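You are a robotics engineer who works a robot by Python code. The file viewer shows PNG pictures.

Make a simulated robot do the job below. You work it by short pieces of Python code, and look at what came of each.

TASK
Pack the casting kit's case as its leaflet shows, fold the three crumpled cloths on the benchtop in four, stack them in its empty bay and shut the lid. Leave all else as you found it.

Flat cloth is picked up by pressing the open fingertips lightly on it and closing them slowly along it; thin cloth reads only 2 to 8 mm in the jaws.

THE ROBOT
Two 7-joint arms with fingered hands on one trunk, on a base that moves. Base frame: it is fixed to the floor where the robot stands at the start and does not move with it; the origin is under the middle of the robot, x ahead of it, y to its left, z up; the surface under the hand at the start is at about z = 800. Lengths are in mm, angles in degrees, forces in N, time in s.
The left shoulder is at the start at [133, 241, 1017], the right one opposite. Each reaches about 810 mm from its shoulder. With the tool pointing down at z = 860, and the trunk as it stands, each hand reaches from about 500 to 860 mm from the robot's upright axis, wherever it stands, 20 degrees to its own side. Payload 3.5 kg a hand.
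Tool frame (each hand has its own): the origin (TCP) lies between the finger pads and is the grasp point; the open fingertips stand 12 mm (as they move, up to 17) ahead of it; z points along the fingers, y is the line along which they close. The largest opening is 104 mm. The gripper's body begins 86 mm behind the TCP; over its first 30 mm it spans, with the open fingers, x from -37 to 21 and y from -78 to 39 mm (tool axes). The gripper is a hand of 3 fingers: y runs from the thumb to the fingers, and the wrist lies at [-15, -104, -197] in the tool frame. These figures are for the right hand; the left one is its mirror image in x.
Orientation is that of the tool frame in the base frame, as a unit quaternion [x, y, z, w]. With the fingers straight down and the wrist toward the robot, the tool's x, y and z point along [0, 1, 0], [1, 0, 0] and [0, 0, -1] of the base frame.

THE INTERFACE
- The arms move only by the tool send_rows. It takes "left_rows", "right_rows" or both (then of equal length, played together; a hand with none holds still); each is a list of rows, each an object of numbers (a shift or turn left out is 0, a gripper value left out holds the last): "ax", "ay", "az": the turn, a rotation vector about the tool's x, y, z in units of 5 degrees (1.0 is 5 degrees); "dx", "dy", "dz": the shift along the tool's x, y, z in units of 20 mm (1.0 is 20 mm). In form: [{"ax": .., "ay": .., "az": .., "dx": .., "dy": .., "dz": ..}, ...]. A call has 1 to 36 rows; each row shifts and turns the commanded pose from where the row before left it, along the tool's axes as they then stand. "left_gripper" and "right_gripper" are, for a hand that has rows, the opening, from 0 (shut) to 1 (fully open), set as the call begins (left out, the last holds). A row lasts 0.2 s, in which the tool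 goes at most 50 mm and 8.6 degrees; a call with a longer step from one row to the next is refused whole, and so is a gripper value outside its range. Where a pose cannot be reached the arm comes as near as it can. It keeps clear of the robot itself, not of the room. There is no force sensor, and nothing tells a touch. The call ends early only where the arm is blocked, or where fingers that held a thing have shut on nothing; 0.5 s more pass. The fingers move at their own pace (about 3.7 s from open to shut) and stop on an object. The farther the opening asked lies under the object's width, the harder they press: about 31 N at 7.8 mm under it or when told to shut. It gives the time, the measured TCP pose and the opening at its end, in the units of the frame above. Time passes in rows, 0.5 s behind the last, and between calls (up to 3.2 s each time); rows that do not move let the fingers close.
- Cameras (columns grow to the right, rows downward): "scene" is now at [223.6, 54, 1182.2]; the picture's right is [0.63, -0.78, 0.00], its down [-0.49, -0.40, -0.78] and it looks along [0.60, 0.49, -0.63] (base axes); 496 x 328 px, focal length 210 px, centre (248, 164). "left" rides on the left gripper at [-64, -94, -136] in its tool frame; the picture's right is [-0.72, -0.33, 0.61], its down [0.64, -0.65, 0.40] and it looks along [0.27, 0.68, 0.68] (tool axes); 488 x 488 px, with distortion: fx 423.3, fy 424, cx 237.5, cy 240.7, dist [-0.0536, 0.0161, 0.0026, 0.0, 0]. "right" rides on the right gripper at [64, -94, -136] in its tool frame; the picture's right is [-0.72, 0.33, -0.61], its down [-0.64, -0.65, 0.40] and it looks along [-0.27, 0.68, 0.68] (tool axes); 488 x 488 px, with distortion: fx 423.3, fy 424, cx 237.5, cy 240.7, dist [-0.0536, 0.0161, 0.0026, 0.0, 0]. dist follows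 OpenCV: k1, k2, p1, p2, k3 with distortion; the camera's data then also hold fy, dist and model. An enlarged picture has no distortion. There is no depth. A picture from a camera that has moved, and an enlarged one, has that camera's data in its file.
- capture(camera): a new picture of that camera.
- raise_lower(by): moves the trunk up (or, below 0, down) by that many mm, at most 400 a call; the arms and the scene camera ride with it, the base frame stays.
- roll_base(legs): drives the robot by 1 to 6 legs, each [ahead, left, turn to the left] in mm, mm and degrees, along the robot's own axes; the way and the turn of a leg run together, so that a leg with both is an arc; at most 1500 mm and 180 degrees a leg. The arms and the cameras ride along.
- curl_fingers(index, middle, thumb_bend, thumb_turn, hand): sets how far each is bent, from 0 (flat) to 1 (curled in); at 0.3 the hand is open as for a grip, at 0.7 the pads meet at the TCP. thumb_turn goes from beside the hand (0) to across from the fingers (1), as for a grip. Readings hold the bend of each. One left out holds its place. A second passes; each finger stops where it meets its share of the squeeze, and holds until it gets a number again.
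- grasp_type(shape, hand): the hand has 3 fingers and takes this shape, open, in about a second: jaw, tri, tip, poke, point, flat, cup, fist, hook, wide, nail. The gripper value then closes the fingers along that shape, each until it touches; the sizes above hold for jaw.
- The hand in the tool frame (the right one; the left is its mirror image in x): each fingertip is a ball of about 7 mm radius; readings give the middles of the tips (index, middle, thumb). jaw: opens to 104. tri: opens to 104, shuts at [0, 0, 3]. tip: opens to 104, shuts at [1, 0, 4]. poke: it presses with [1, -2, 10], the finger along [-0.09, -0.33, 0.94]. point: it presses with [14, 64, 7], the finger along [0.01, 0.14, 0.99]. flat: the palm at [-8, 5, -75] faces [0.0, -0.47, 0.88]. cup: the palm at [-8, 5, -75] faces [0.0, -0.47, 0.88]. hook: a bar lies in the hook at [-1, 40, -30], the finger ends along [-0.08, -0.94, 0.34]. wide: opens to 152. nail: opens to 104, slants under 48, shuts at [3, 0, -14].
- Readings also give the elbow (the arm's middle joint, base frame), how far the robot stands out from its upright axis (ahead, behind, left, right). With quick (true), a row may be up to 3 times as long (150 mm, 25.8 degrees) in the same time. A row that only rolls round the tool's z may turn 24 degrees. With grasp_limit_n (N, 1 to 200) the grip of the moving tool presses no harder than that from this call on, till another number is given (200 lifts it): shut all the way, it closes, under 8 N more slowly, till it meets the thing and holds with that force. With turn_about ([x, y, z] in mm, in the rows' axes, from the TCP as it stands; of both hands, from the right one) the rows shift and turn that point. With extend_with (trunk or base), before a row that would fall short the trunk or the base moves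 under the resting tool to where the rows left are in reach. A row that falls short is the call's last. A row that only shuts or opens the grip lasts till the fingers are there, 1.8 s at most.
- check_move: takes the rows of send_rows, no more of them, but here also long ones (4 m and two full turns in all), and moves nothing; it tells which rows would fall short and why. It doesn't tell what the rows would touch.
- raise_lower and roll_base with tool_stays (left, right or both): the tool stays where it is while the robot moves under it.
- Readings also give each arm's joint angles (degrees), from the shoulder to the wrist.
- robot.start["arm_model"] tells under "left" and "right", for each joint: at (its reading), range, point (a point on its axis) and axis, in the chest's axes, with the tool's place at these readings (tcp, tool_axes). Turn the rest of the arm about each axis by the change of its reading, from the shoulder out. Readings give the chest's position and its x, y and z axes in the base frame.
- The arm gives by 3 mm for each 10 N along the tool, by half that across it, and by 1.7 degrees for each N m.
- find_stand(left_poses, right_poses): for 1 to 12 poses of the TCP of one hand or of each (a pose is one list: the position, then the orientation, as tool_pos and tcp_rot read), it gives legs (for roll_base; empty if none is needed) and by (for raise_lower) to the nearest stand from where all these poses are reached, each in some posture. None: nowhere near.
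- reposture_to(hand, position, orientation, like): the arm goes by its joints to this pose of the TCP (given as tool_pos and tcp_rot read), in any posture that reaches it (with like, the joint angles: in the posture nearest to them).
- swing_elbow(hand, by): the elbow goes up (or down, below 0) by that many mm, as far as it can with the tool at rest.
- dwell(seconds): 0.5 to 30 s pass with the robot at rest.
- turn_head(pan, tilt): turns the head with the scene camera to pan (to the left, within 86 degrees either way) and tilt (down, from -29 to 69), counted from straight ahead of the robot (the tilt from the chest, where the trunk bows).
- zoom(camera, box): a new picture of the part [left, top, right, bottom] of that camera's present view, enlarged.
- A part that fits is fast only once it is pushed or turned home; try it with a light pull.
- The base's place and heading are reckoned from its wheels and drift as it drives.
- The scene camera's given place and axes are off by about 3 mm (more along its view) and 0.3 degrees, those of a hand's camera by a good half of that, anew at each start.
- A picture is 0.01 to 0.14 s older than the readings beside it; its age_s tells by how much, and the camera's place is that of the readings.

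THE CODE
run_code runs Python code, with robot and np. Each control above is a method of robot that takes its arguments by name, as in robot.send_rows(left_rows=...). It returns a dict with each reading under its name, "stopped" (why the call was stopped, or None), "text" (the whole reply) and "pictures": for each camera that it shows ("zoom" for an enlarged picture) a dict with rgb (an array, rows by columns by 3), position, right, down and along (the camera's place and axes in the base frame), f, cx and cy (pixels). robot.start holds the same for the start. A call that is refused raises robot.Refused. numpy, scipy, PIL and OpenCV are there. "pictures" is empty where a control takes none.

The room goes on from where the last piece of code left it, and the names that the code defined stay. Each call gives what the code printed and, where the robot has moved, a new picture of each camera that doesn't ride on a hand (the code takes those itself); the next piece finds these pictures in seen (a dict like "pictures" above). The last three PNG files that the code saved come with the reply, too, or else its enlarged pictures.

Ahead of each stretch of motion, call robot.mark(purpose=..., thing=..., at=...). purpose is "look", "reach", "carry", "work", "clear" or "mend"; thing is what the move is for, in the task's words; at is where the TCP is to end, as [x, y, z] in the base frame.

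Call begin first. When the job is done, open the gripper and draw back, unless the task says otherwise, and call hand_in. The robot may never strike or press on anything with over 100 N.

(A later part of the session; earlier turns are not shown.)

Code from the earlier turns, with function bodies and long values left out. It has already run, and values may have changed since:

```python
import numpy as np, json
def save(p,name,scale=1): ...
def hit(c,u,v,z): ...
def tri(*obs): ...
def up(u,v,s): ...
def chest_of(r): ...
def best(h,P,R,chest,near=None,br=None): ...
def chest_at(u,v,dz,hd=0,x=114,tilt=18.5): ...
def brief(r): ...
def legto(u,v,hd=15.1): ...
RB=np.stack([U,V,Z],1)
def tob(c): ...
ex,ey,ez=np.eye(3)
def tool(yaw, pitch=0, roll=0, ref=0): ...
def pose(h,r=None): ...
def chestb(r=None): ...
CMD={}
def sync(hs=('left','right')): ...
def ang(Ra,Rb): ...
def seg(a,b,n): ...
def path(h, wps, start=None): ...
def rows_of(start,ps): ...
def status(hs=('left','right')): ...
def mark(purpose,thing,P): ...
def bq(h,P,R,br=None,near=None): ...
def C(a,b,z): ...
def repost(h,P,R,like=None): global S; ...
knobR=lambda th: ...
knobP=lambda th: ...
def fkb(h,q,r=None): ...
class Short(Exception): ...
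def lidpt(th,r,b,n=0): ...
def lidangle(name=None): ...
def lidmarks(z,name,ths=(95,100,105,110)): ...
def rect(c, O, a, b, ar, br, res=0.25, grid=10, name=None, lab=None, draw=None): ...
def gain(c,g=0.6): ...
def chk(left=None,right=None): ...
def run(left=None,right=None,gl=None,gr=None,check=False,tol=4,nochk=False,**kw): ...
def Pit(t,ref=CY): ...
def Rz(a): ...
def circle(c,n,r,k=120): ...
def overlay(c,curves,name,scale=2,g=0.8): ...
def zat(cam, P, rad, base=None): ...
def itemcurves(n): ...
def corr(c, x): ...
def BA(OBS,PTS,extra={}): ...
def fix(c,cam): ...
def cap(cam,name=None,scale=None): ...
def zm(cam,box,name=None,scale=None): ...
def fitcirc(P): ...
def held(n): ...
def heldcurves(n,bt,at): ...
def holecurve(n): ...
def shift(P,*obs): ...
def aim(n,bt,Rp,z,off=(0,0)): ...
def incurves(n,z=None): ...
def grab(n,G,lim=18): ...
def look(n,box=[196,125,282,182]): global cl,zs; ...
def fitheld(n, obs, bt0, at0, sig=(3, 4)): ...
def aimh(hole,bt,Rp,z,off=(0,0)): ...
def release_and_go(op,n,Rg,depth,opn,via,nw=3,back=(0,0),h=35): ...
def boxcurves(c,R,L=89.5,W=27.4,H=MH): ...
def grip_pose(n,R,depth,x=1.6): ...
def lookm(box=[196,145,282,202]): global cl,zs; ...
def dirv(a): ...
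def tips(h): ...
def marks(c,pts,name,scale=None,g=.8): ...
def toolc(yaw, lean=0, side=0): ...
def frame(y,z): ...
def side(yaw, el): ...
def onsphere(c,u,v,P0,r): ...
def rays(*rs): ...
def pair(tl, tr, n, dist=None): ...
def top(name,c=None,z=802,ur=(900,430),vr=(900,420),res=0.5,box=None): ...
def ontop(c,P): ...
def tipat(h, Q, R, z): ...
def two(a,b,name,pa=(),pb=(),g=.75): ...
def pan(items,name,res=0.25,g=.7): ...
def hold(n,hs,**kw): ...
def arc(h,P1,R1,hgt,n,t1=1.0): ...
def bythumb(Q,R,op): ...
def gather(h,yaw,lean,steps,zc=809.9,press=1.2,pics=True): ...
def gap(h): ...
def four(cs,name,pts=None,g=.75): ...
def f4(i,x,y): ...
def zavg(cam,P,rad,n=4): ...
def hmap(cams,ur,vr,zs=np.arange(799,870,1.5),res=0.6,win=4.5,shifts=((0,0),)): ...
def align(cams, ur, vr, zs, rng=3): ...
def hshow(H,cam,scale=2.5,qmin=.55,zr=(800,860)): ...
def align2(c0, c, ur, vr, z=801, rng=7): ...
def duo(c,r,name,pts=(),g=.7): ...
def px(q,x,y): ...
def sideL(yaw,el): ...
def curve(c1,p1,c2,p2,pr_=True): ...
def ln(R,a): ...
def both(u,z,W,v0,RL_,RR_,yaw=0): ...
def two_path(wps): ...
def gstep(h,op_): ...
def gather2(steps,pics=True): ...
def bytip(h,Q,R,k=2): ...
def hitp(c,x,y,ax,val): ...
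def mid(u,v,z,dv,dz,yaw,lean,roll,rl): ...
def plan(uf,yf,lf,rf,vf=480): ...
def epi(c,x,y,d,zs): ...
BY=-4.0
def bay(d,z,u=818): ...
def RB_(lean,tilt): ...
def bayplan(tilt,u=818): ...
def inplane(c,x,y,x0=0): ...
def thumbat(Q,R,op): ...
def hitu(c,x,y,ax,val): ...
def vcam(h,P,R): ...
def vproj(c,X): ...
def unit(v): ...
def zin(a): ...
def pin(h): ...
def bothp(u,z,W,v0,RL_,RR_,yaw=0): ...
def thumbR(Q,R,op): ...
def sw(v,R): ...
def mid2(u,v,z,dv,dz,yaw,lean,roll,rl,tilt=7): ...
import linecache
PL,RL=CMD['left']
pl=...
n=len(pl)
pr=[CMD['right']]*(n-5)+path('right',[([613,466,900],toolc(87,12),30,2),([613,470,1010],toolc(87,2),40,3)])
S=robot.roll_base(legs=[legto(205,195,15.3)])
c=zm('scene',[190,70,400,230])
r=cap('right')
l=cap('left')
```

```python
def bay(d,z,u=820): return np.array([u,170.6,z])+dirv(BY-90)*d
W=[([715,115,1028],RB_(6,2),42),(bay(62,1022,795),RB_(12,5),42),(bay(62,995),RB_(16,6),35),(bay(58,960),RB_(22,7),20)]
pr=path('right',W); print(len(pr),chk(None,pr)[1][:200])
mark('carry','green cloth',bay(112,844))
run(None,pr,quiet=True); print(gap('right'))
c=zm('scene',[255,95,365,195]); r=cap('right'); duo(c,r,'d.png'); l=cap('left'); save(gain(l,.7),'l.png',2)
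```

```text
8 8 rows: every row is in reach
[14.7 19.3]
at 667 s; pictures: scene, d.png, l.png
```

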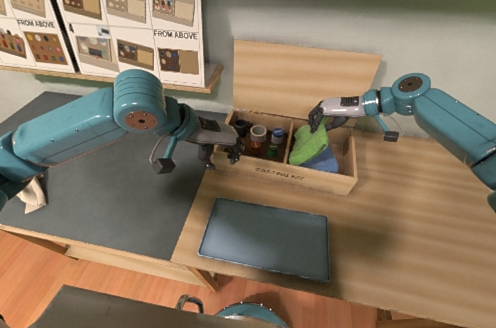

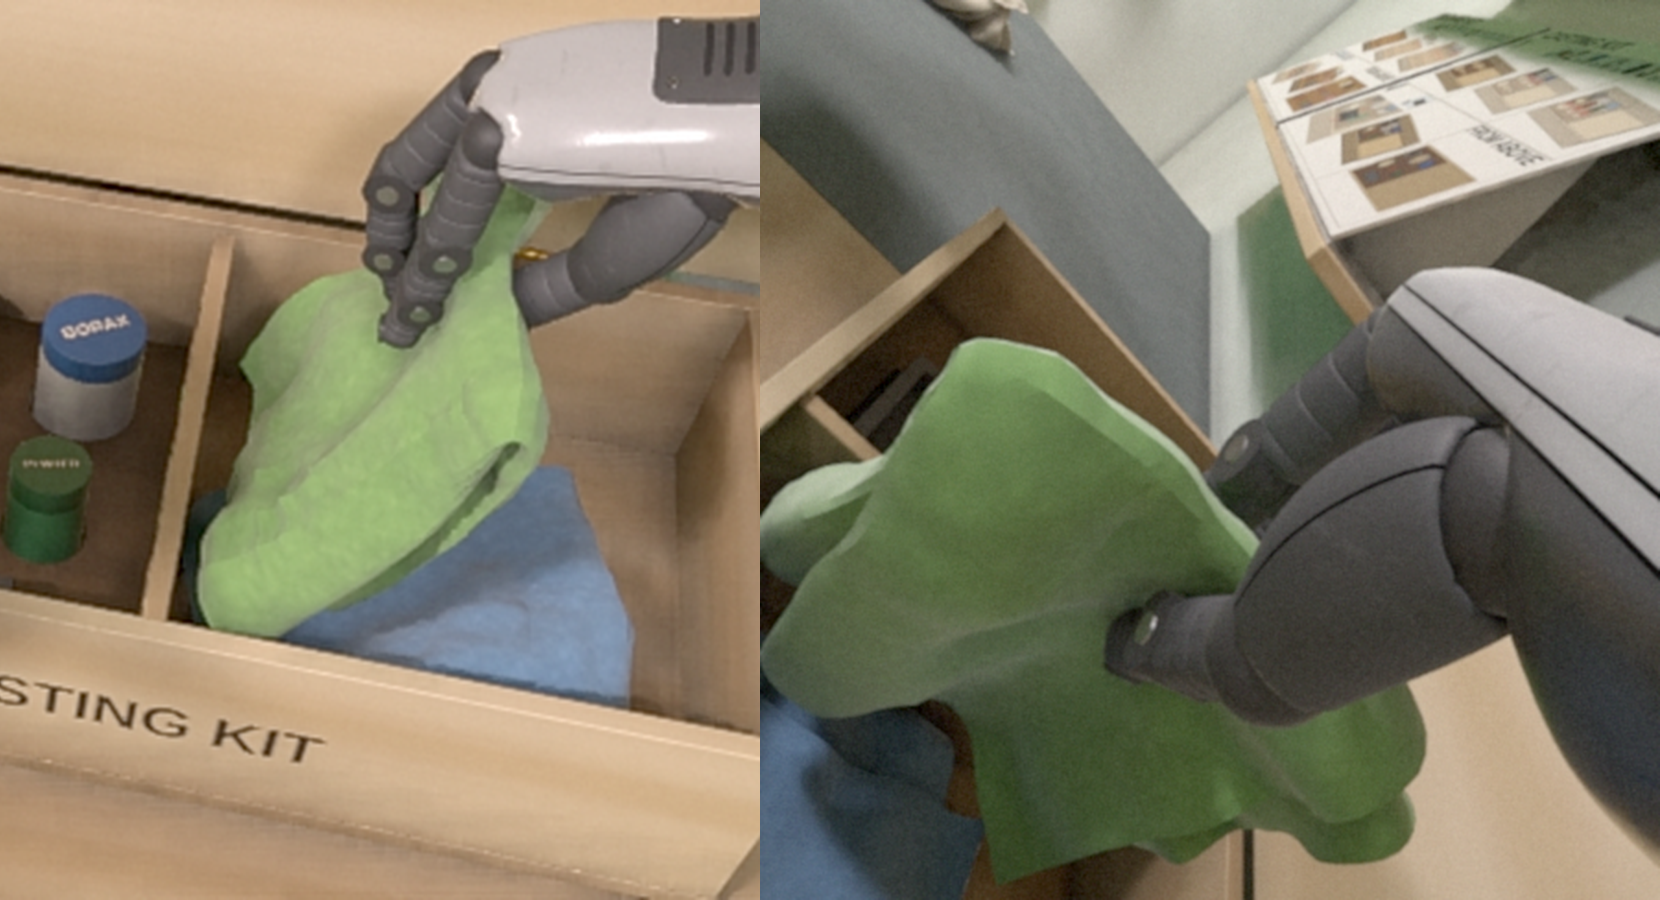

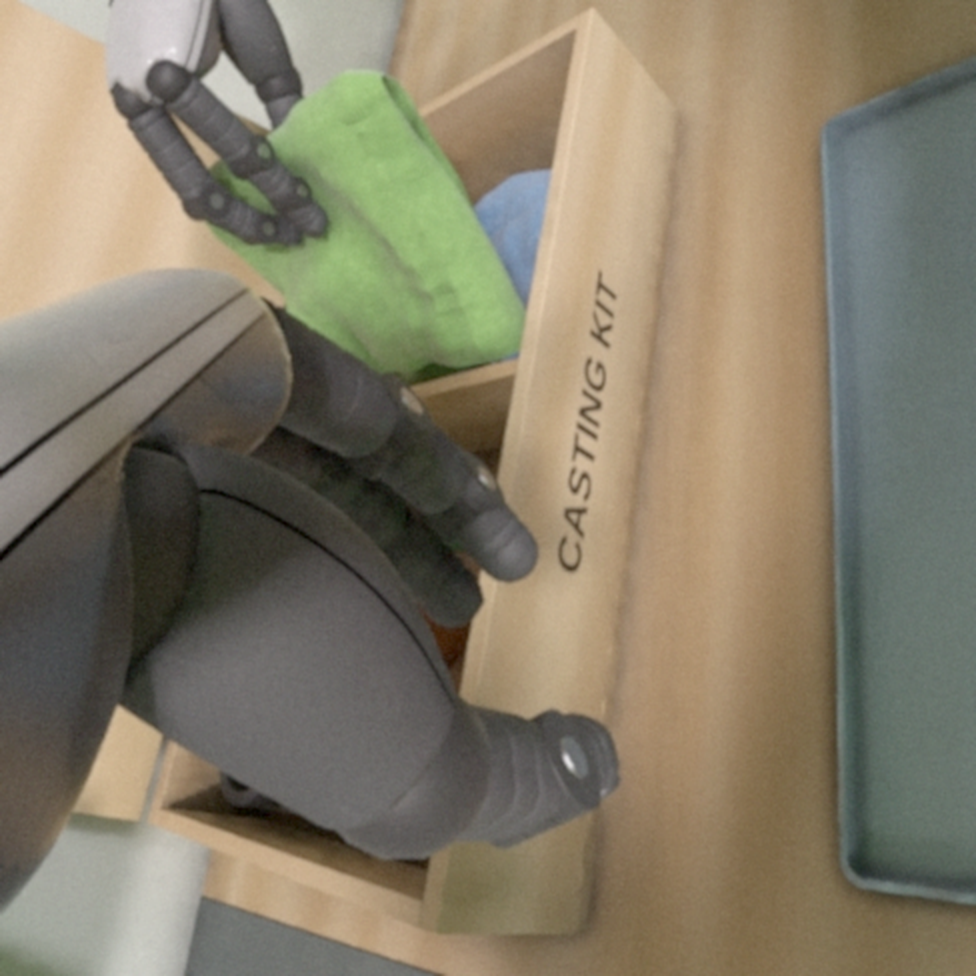

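```python
print('near corner',[hit(*px(c,240,632),z).round(0) for z in (850,860,870,880)],[hit(l,*up(522,345,2),z).round(0) for z in (850,860,870,880)])
print('top far',[hit(*px(c,242,365),z).round(0) for z in (860,870,880,890)])
print('bottom far',[hit(*px(r,998,880),z).round(0) for z in (830,840,850,860)])
print('bottom near',[hit(*px(r,790,690),z).round(0) for z in (830,840,850,860)])
print('M',tri(px(c,520,447),(l,*up(386,80,2))))
print('blue far right',hit(*px(c,570,467),820).round(0),'blue right',hit(*px(c,632,640),820).round(0),'floor BR',hit(*px(c,680,455),808).round(0))
print(pose('right')[0])
```

```text
near corner [array([760., 149., 850.]), array([752., 150., 860.]), array([744., 152., 870.]), array([736., 153., 880.])] [array([764., 143., 850.]), array([755., 152., 860.]), array([746., 160., 870.]), array([736., 168., 880.])]
top far [array([882., 155., 860.]), array([872., 156., 870.]), array([861., 157., 880.]), array([850., 159., 890.])]
bottom far [array([879., 120., 830.]), array([872., 114., 840.]), array([865., 107., 850.]), array([858., 101., 860.])]
bottom near [array([790., 138., 830.]), array([787., 131., 840.]), array([784., 124., 850.]), array([781., 116., 860.])]
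M (array([739.15,  90.27, 976.38]), [0.0, 0.0])
blue far right [889.  20. 820.] blue right [805.   3. 820.] floor BR [916. -28. 808.]
[815.63 113.13 960.1 ]
at 667 s; pictures: none, as the robot has not moved
```

```python
U=825
W=[(bay(d,z,U),RB_(ln_,t_),sp) for d,z,ln_,t_,sp in [(42,955,35,8,16),(22,942,46,9,16),(26,922,43,9,10)]]
W2=[(bay(d,z,U),RB_(ln_,t_),sp) for d,z,ln_,t_,sp in [(48,903,37,10,12),(78,881,29,10,12),(102,858,21,8,10),(111,845,18,7,5)]]
print(chk(None,path('right',W+W2))[1][:300])
run(None,path('right',W),quiet=True); print(gap('right'))
c=zm('scene',[255,100,355,190]); r=cap('right'); duo(c,r,'d.png')
```

```text
22 rows: every row is in reach
[14.7 19.3]
at 669 s; pictures: scene, d.png
```

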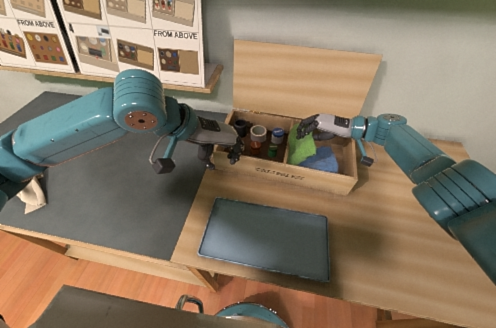

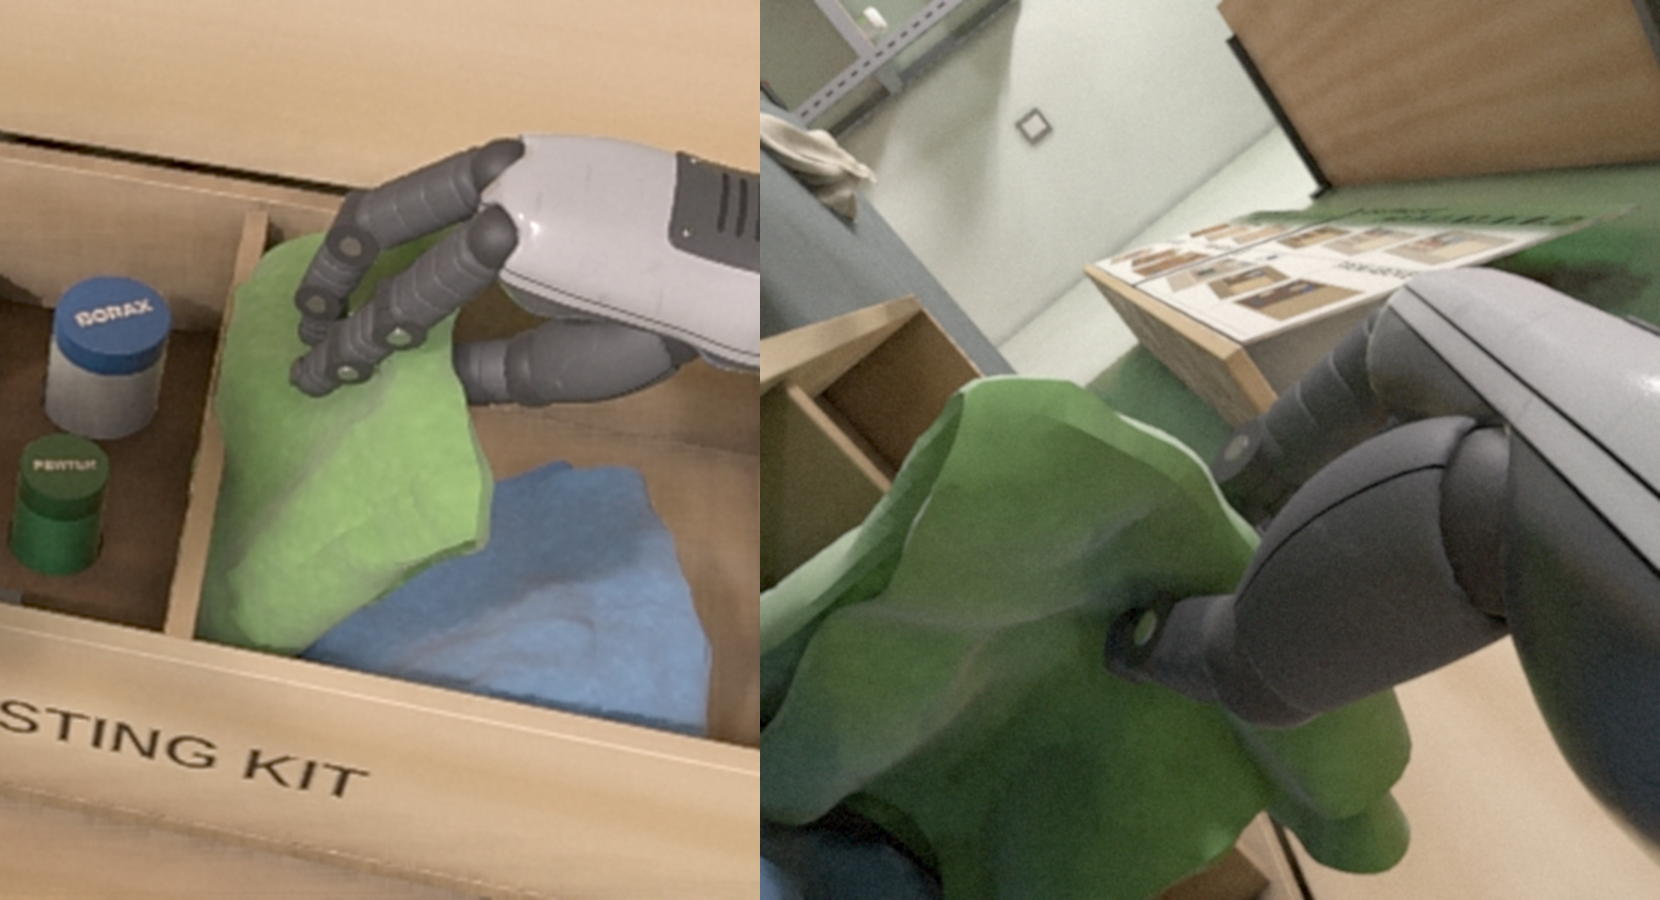

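```python
run(None,path('right',W2[:3]+[(bay(109,850,U),RB_(19,7),5)]),quiet=True); print(gap('right')); status()
c=zm('scene',[270,105,370,195]); r=cap('right'); duo(c,r,'d.png'); l=cap('left'); save(gain(l,.7),'l.png',2)
```

```text
[14.7 19.3]
left at [629.2 332.9 990.4] err [-0.1  0.2 -0.1] 0.0 open 33.1 q [61, 49, -56, 128, 62, -73, 13]
right at [817.4  61.7 849.8] err [-0.  -0.2 -0.2] 0.3 open 0.0 q [69, 18, -66, 27, 125, -66, -104]
at 673 s; pictures: scene, d.png, l.png
```

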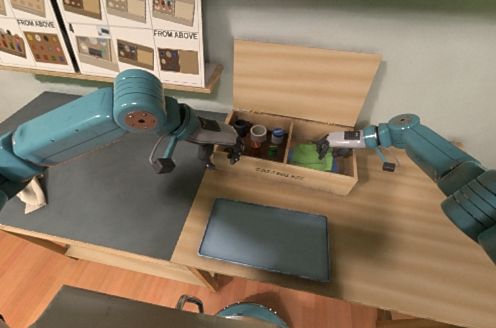

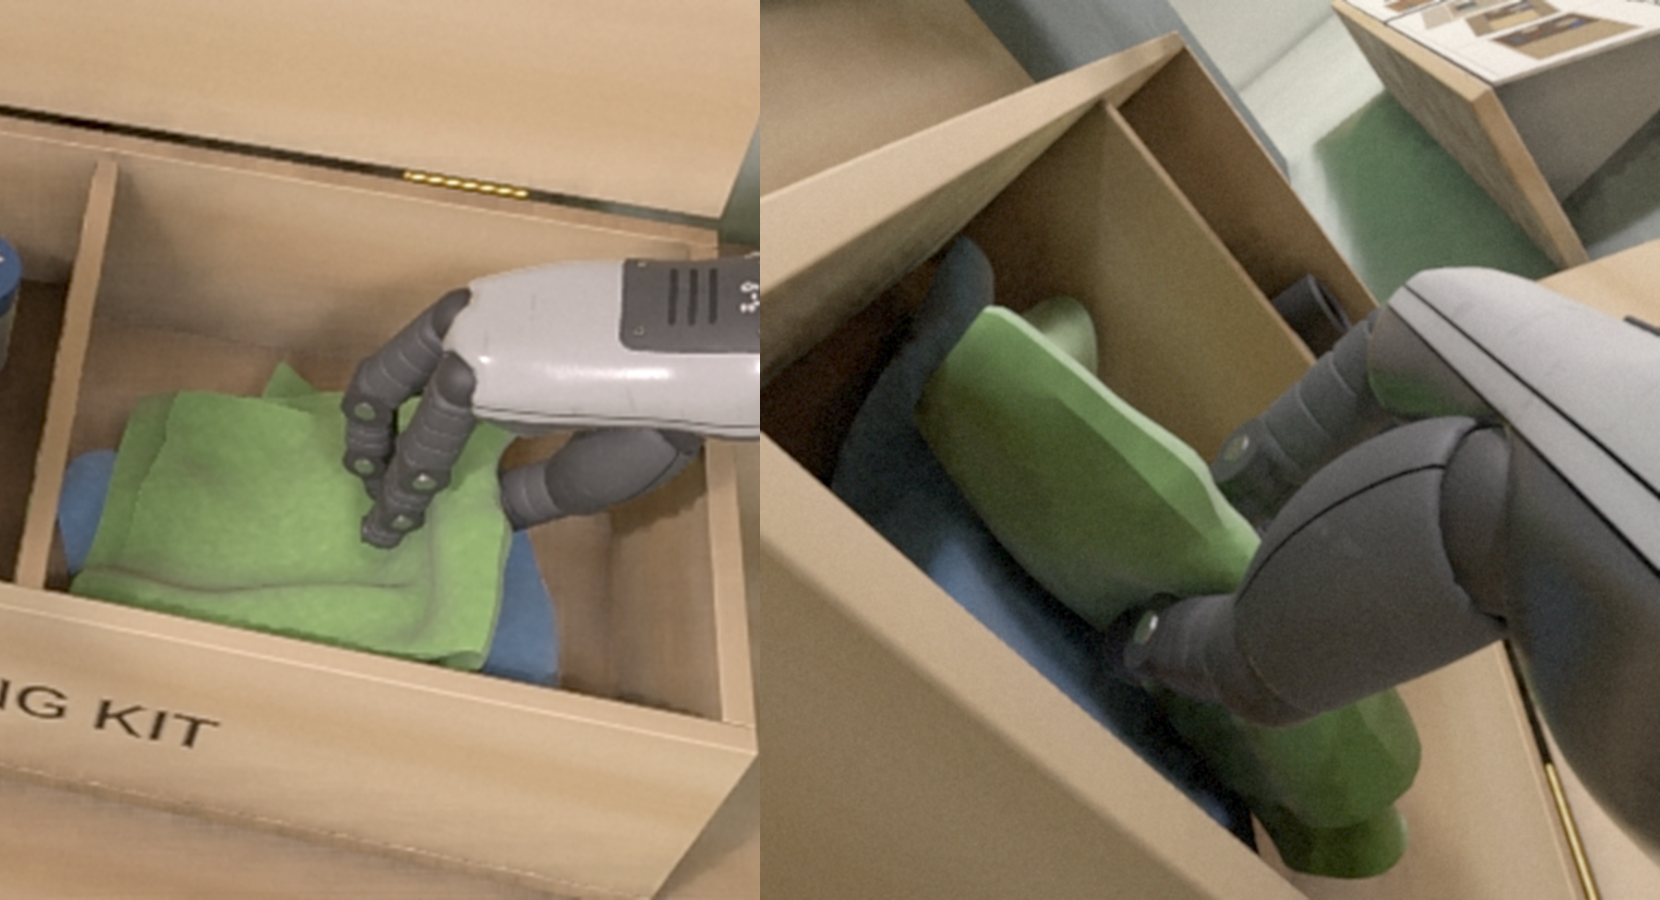

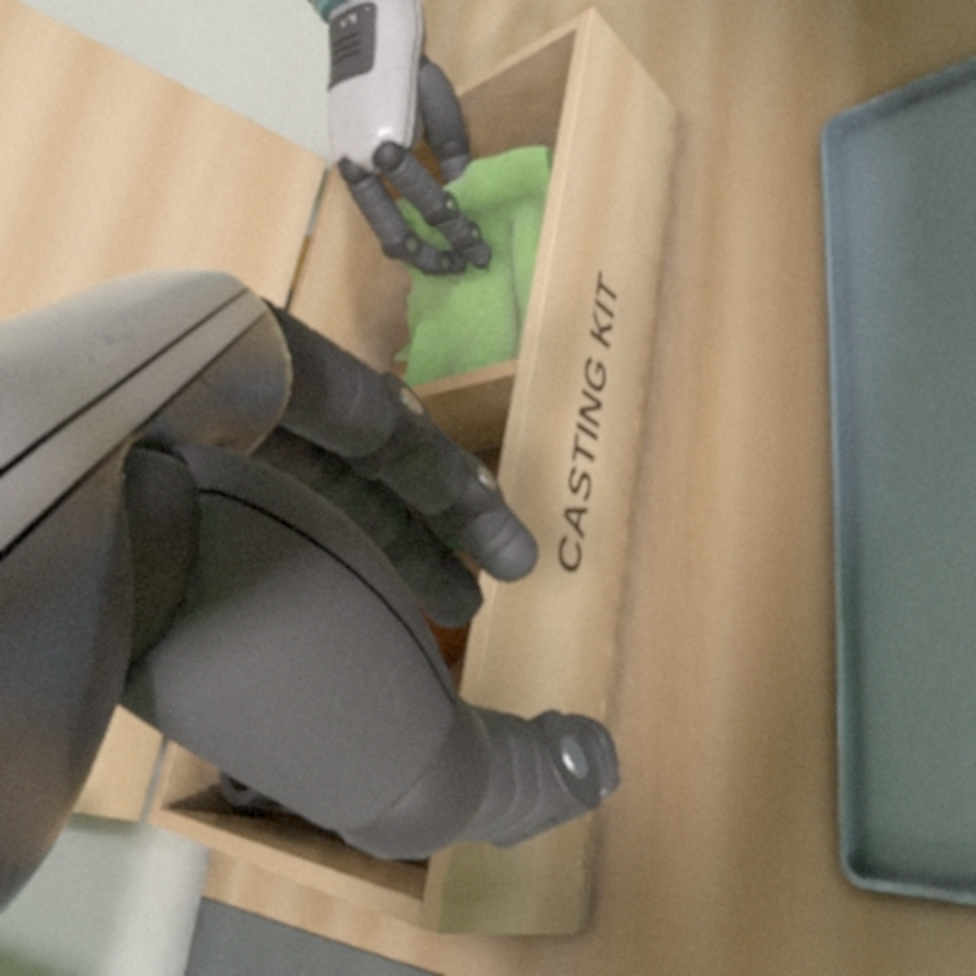

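```python
rect(gain(c,.7),[0,0,832],ey,ex,(200,-50),(950,700),res=0.25,grid=10,lab=20,name='t.png')
print(tri(px(c,285,363),(l,*up(394,360,2))))
for nm,xy in dict(top_far=(177,393),second=(135,405),near=(75,585),M=(483,662),tip=(285,363)).items(): print(nm,[hit(*px(c,*xy),z).round(0) for z in (820,830,840)])
```

```text
(array([906.89,  91.84, 818.25]), [0.6, 0.6])
top_far [array([883., 130., 820.]), array([873., 132., 830.]), array([863., 134., 840.])]
second [array([874., 145., 820.]), array([864., 146., 830.]), array([855., 148., 840.])]
near [array([788., 161., 820.]), array([780., 162., 830.]), array([772., 164., 840.])]
M [array([779.,  30., 820.]), array([771.,  33., 830.]), array([763.,  37., 840.])]
tip [array([904.,  92., 820.]), array([894.,  94., 830.]), array([884.,  97., 840.])]
at 673 s; pictures: t.png
```

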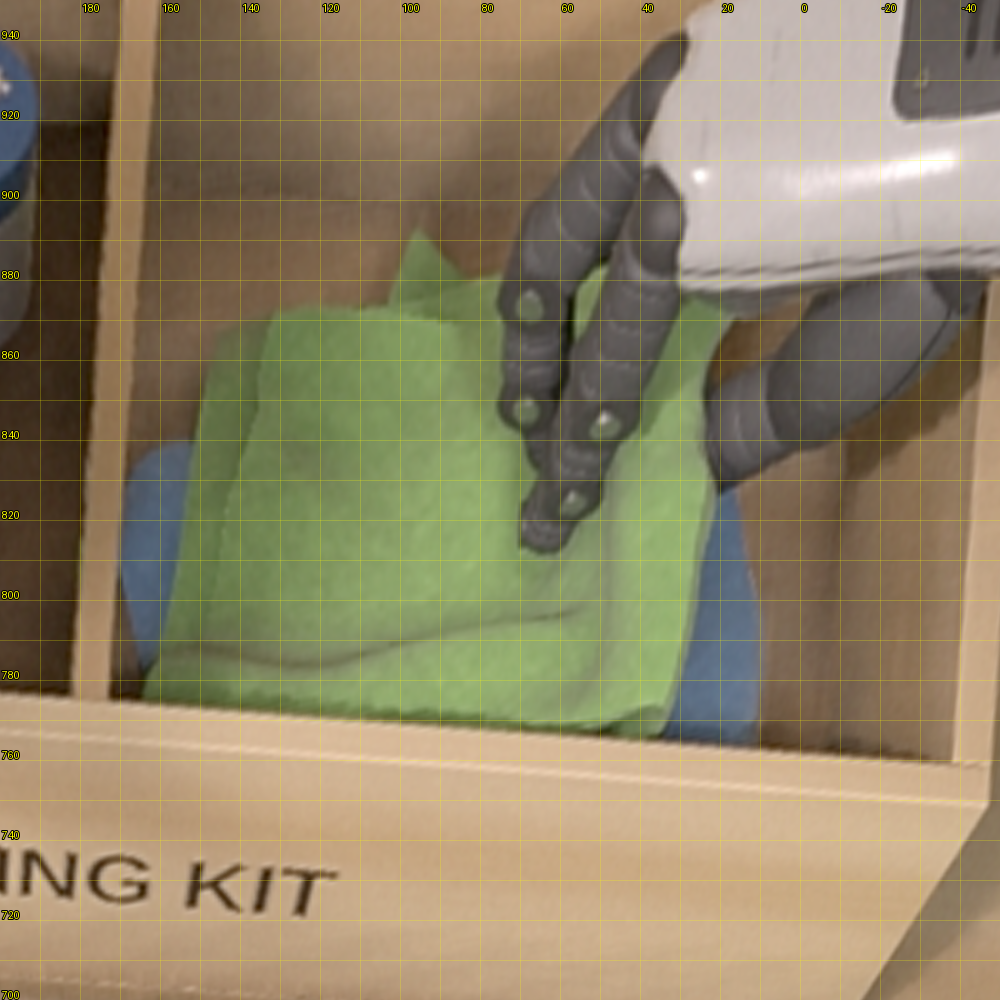

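```python
U=825
mark('mend','green cloth',bay(116,848,U))
W=[(bay(d,z,U),RB_(ln_,t_),sp) for d,z,ln_,t_,sp in [(98,872,22,8,14),(70,915,26,8,26),(40,975,28,8,34),(5,1022,30,8,30),(-55,1022,34,8,30)]]
W2=[(bay(d,z,U),RB_(ln_,t_),sp) for d,z,ln_,t_,sp in [(-55,992,37,8,15),(-28,952,42,9,16),(8,920,42,9,16),(45,902,37,10,14)]]
W3=[(bay(d,z,U),RB_(ln_,t_),sp) for d,z,ln_,t_,sp in [(80,886,30,10,13),(105,873,24,9,10),(123,866,20,8,7)]]
ok,t=chk(None,path('right',W+W2)); print(t[:300])
print([hit(*px(c,*xy),z).round(0) for xy in [(20,270)] for z in (860,870,880)])
if ok:
    run(None,path('right',W+W2[:1]),quiet=True); print(gap('right'))
    c=zm('scene',[235,85,345,185]); r=cap('right'); duo(c,r,'d.png'); l=cap('left'); save(gain(l,.7),'l.png',2)
```

```text
23 rows: every row is in reach
[array([893., 192., 860.]), array([882., 193., 870.]), array([872., 194., 880.])]
[14.7 19.3]
at 677 s; pictures: scene, d.png, l.png
```

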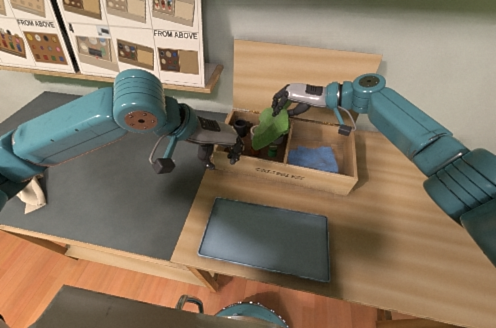

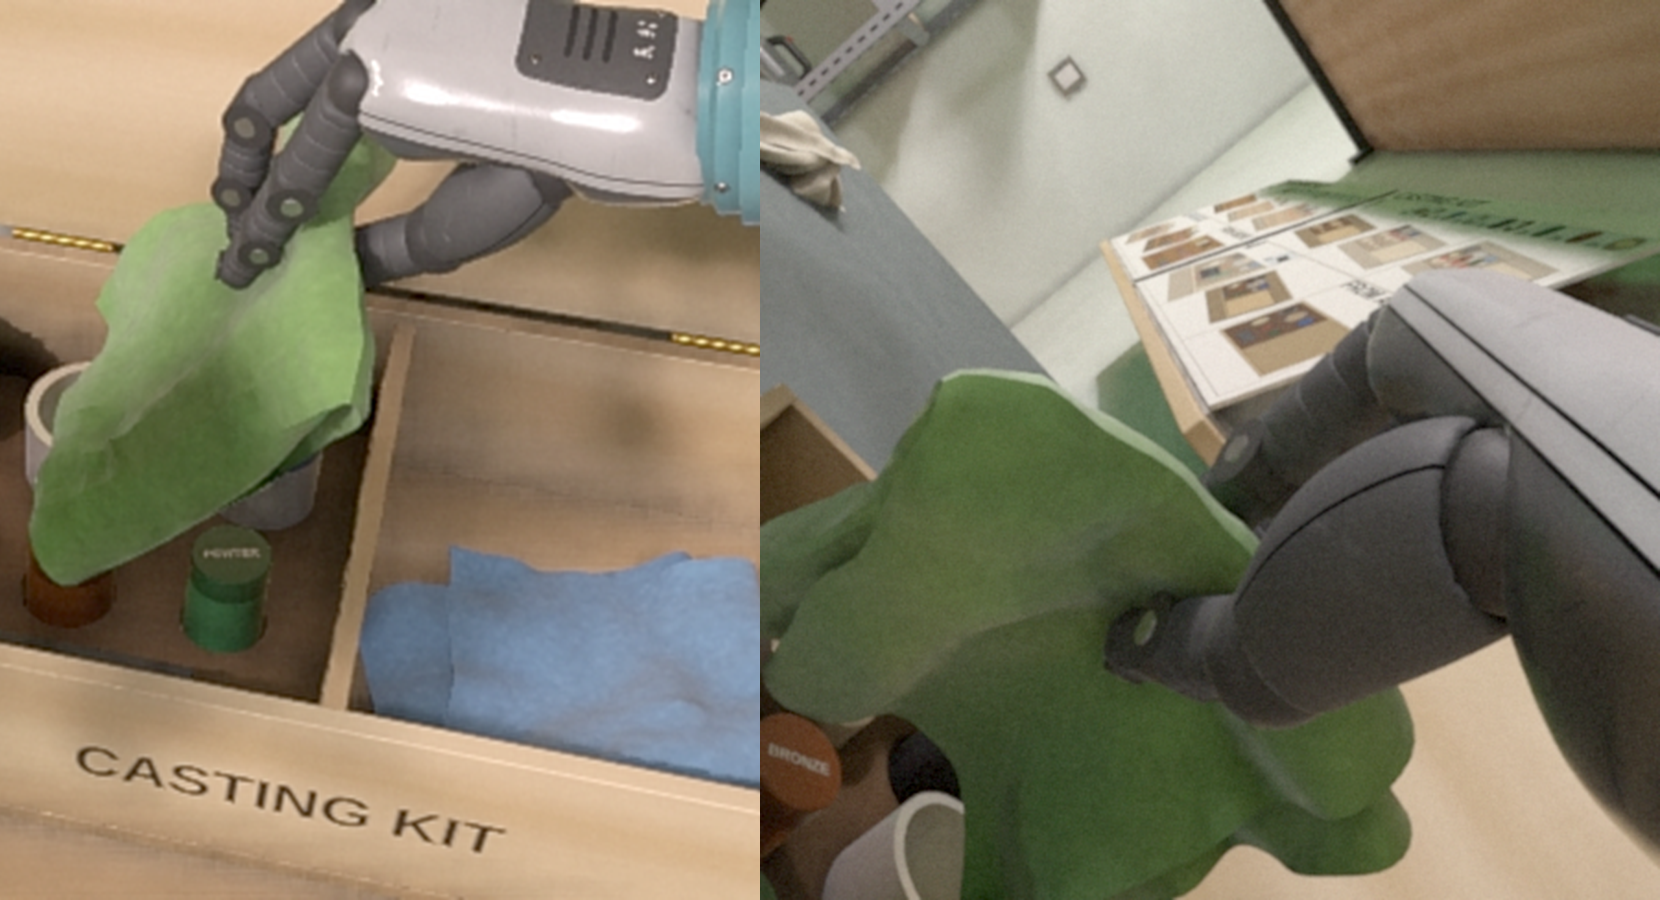

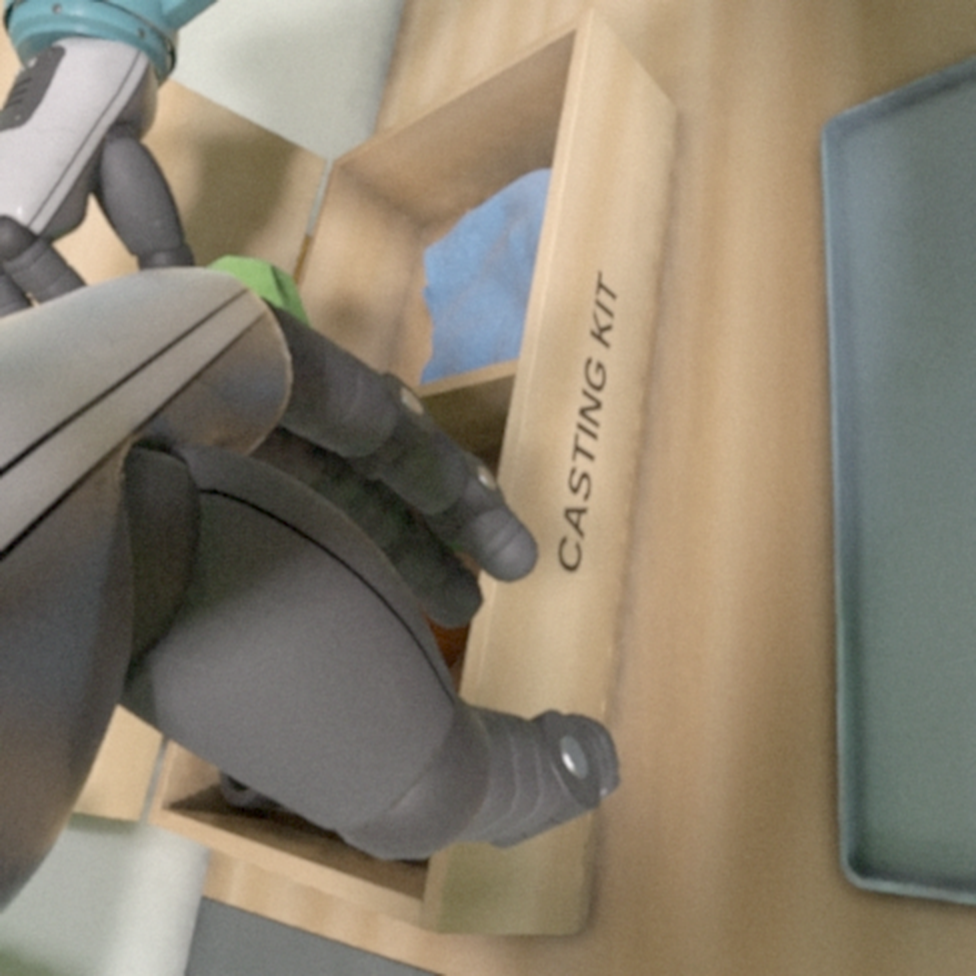

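```python
cb=zm('scene',[275,115,365,190]); rect(gain(cb,.7),[0,0,818],ey,ex,(200,-50),(950,700),res=0.25,grid=10,lab=20,name='t.png')
lz=zat('left',bay(90,820),130); save(gain(lz,.7),'l.png',2)
```

```text
at 677 s; pictures: t.png, l.png
```

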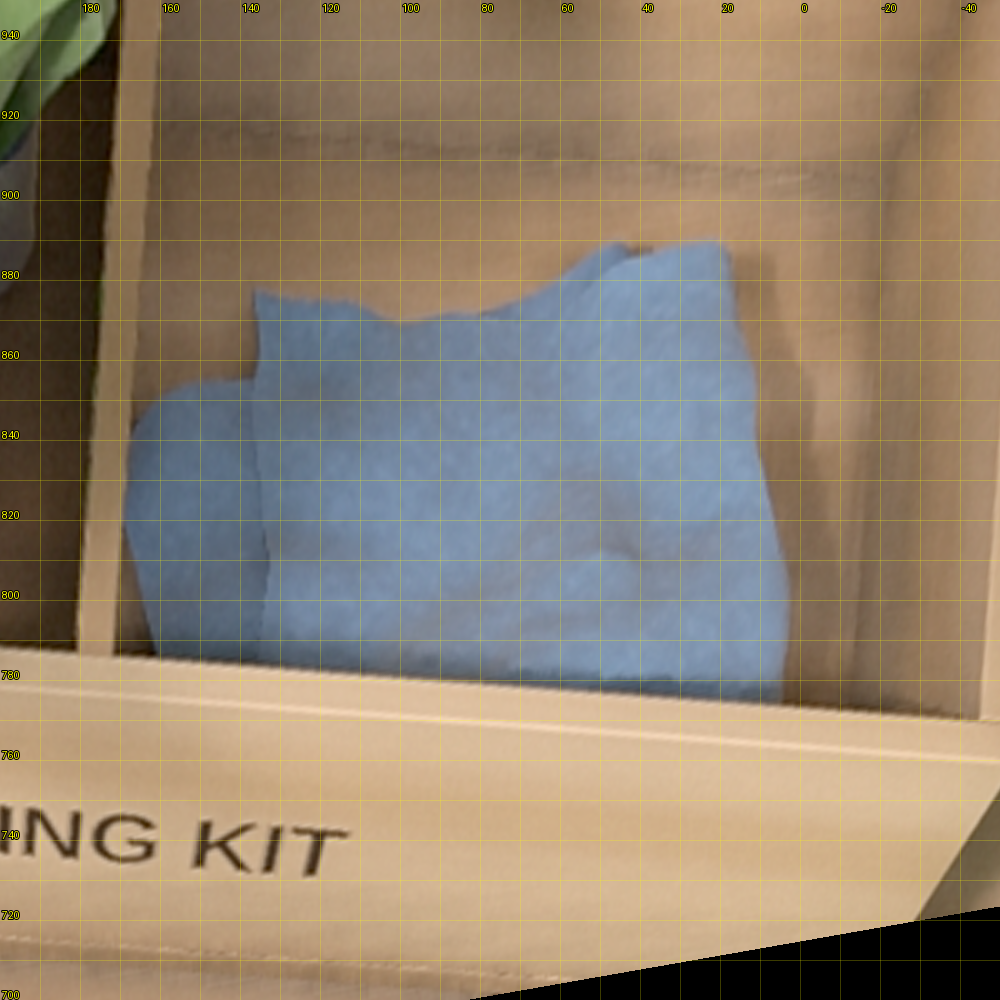

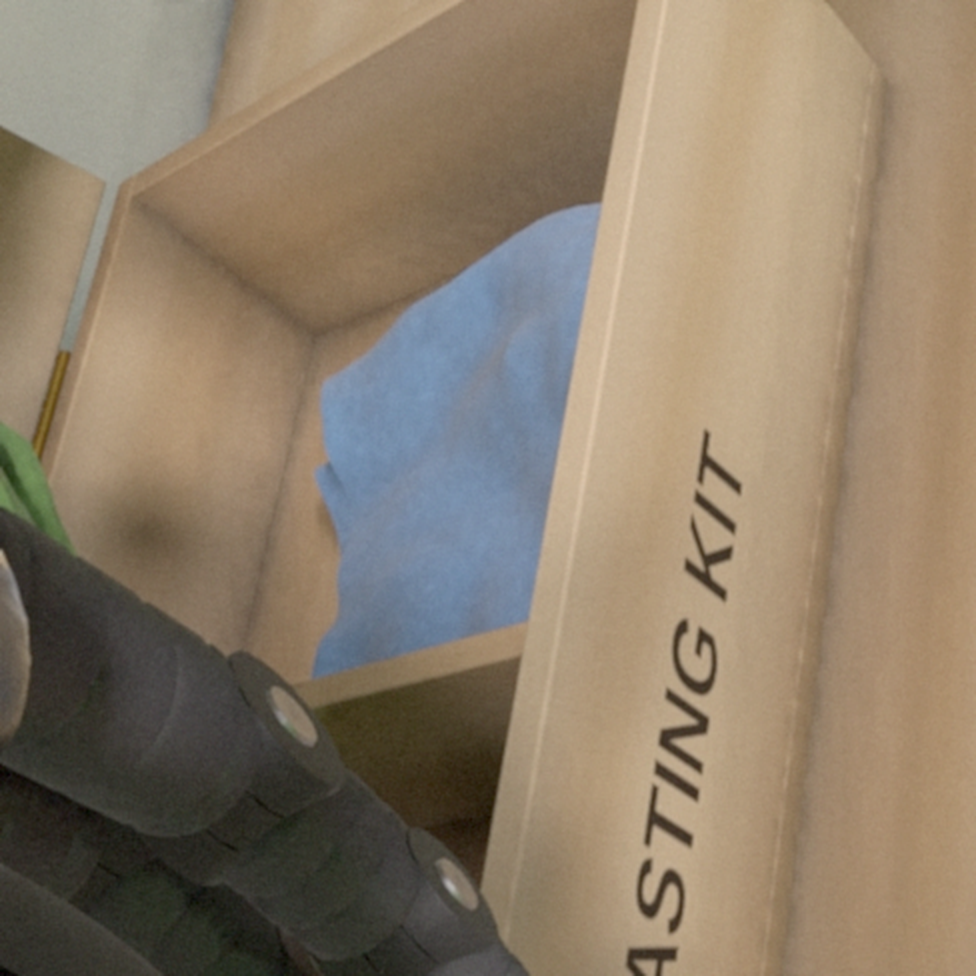

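```python
ok,t=chk(None,path('right',W2[1:]+W3)); print(t[:300])
run(None,path('right',W2[1:]+W3[:1]),quiet=True); print(gap('right'))
c=zm('scene',[255,100,355,190]); r=cap('right'); duo(c,r,'d.png'); l=cap('left'); save(gain(l,.7),'l.png',2)
```

```text
20 rows: every row is in reach
[14.7 19.3]
at 680 s; pictures: scene, d.png, l.png
```

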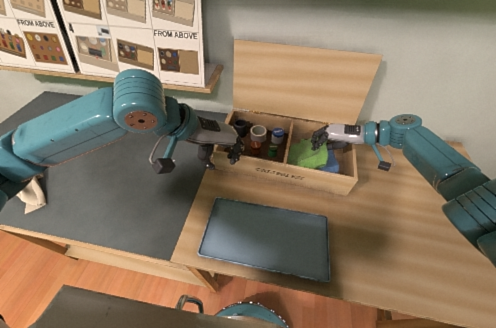

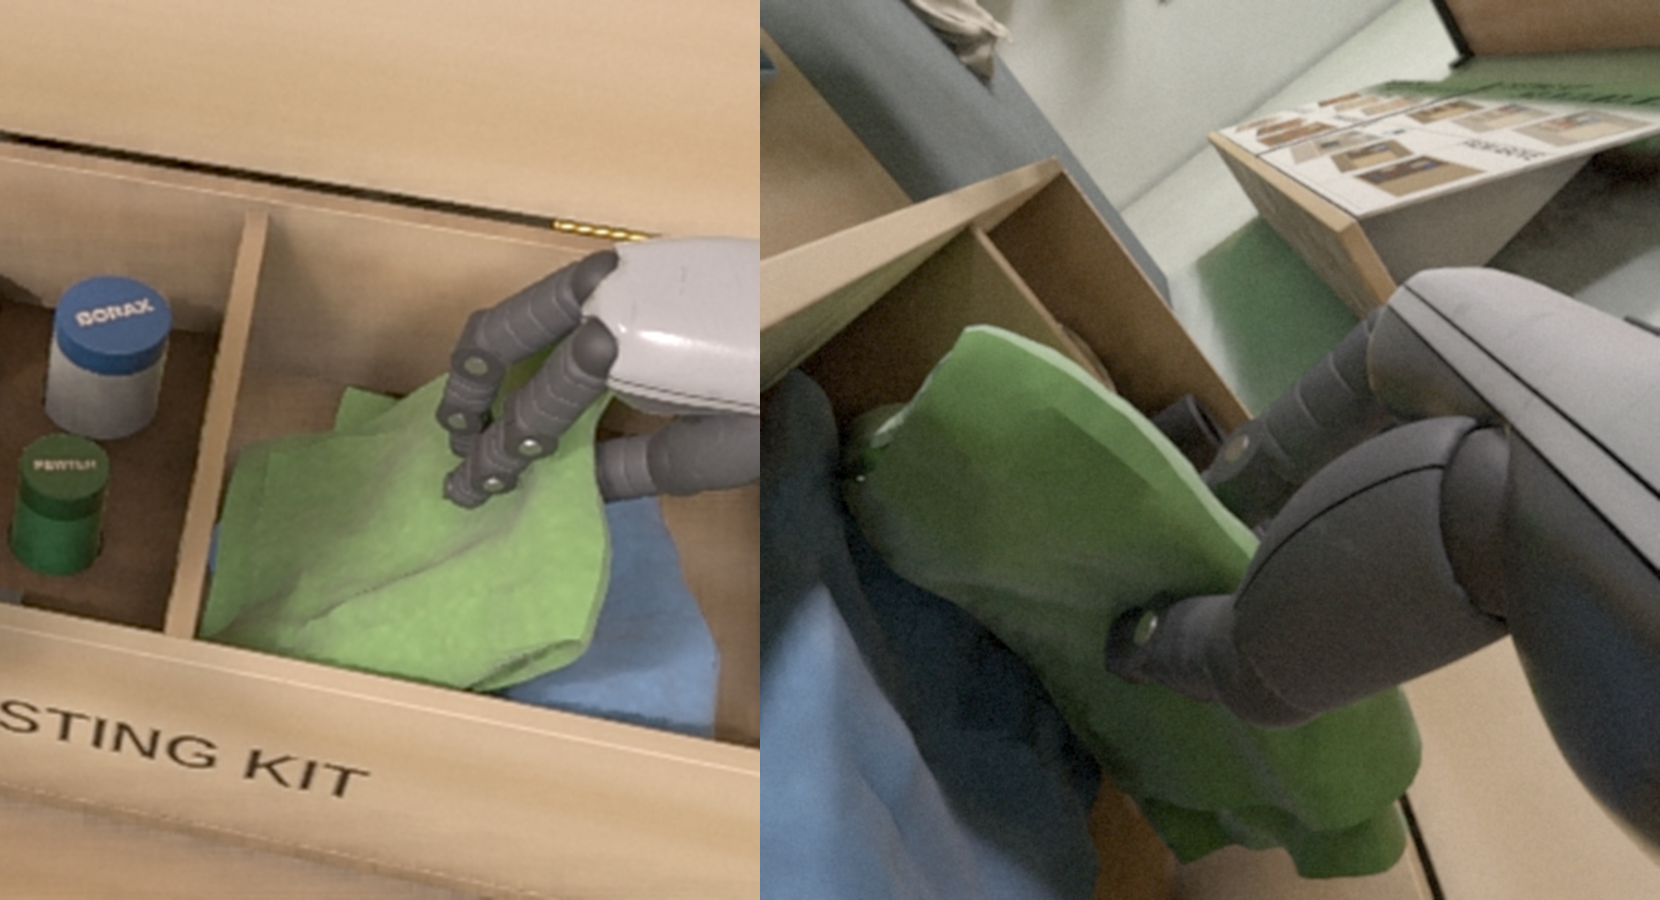

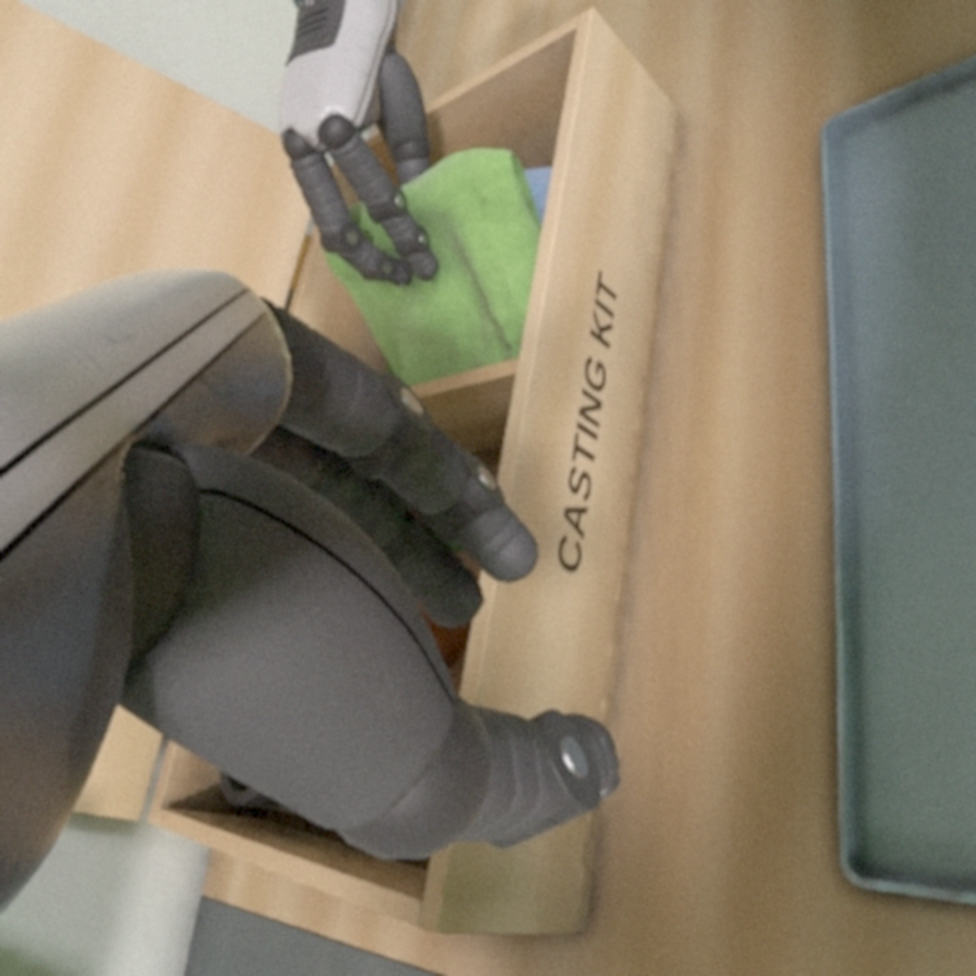

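```python
print('L4',tri(px(c,349,386),px(r,1185,863)))
for nm,xy in dict(top_far=(268,450),second=(243,450),near=(200,632),M=(582,642),tip=(349,386),e=(335,428)).items(): print(nm,[hit(*px(c,*xy),z).round(0) for z in (810,820,830,840)])
print(pose('right')[0])
rz=zm('right',[60,300,400,488]); save(gain(rz,.55),'r.png',3)
cz=zm('scene',[280,128,340,178]); save(gain(cz,.7),'c.png',2.5)
```

```text
L4 (array([927.32, 120.48, 809.11]), [2.4, 2.4])
top_far [array([885., 150., 810.]), array([875., 151., 820.]), array([866., 152., 830.]), array([856., 154., 840.])]
second [array([883., 159., 810.]), array([874., 160., 820.]), array([864., 161., 830.]), array([854., 162., 840.])]
near [array([796., 169., 810.]), array([788., 170., 820.]), array([780., 171., 830.]), array([772., 172., 840.])]
M [array([814.,  41., 810.]), array([806.,  45., 820.]), array([797.,  48., 830.]), array([789.,  51., 840.])]
tip [array([923., 121., 810.]), array([913., 123., 820.]), array([902., 125., 830.]), array([892., 127., 840.])]
e [array([900., 126., 810.]), array([890., 128., 820.]), array([880., 129., 830.]), array([870., 131., 840.])]
[819.37  90.89 885.6 ]
at 680 s; pictures: r.png, c.png
```

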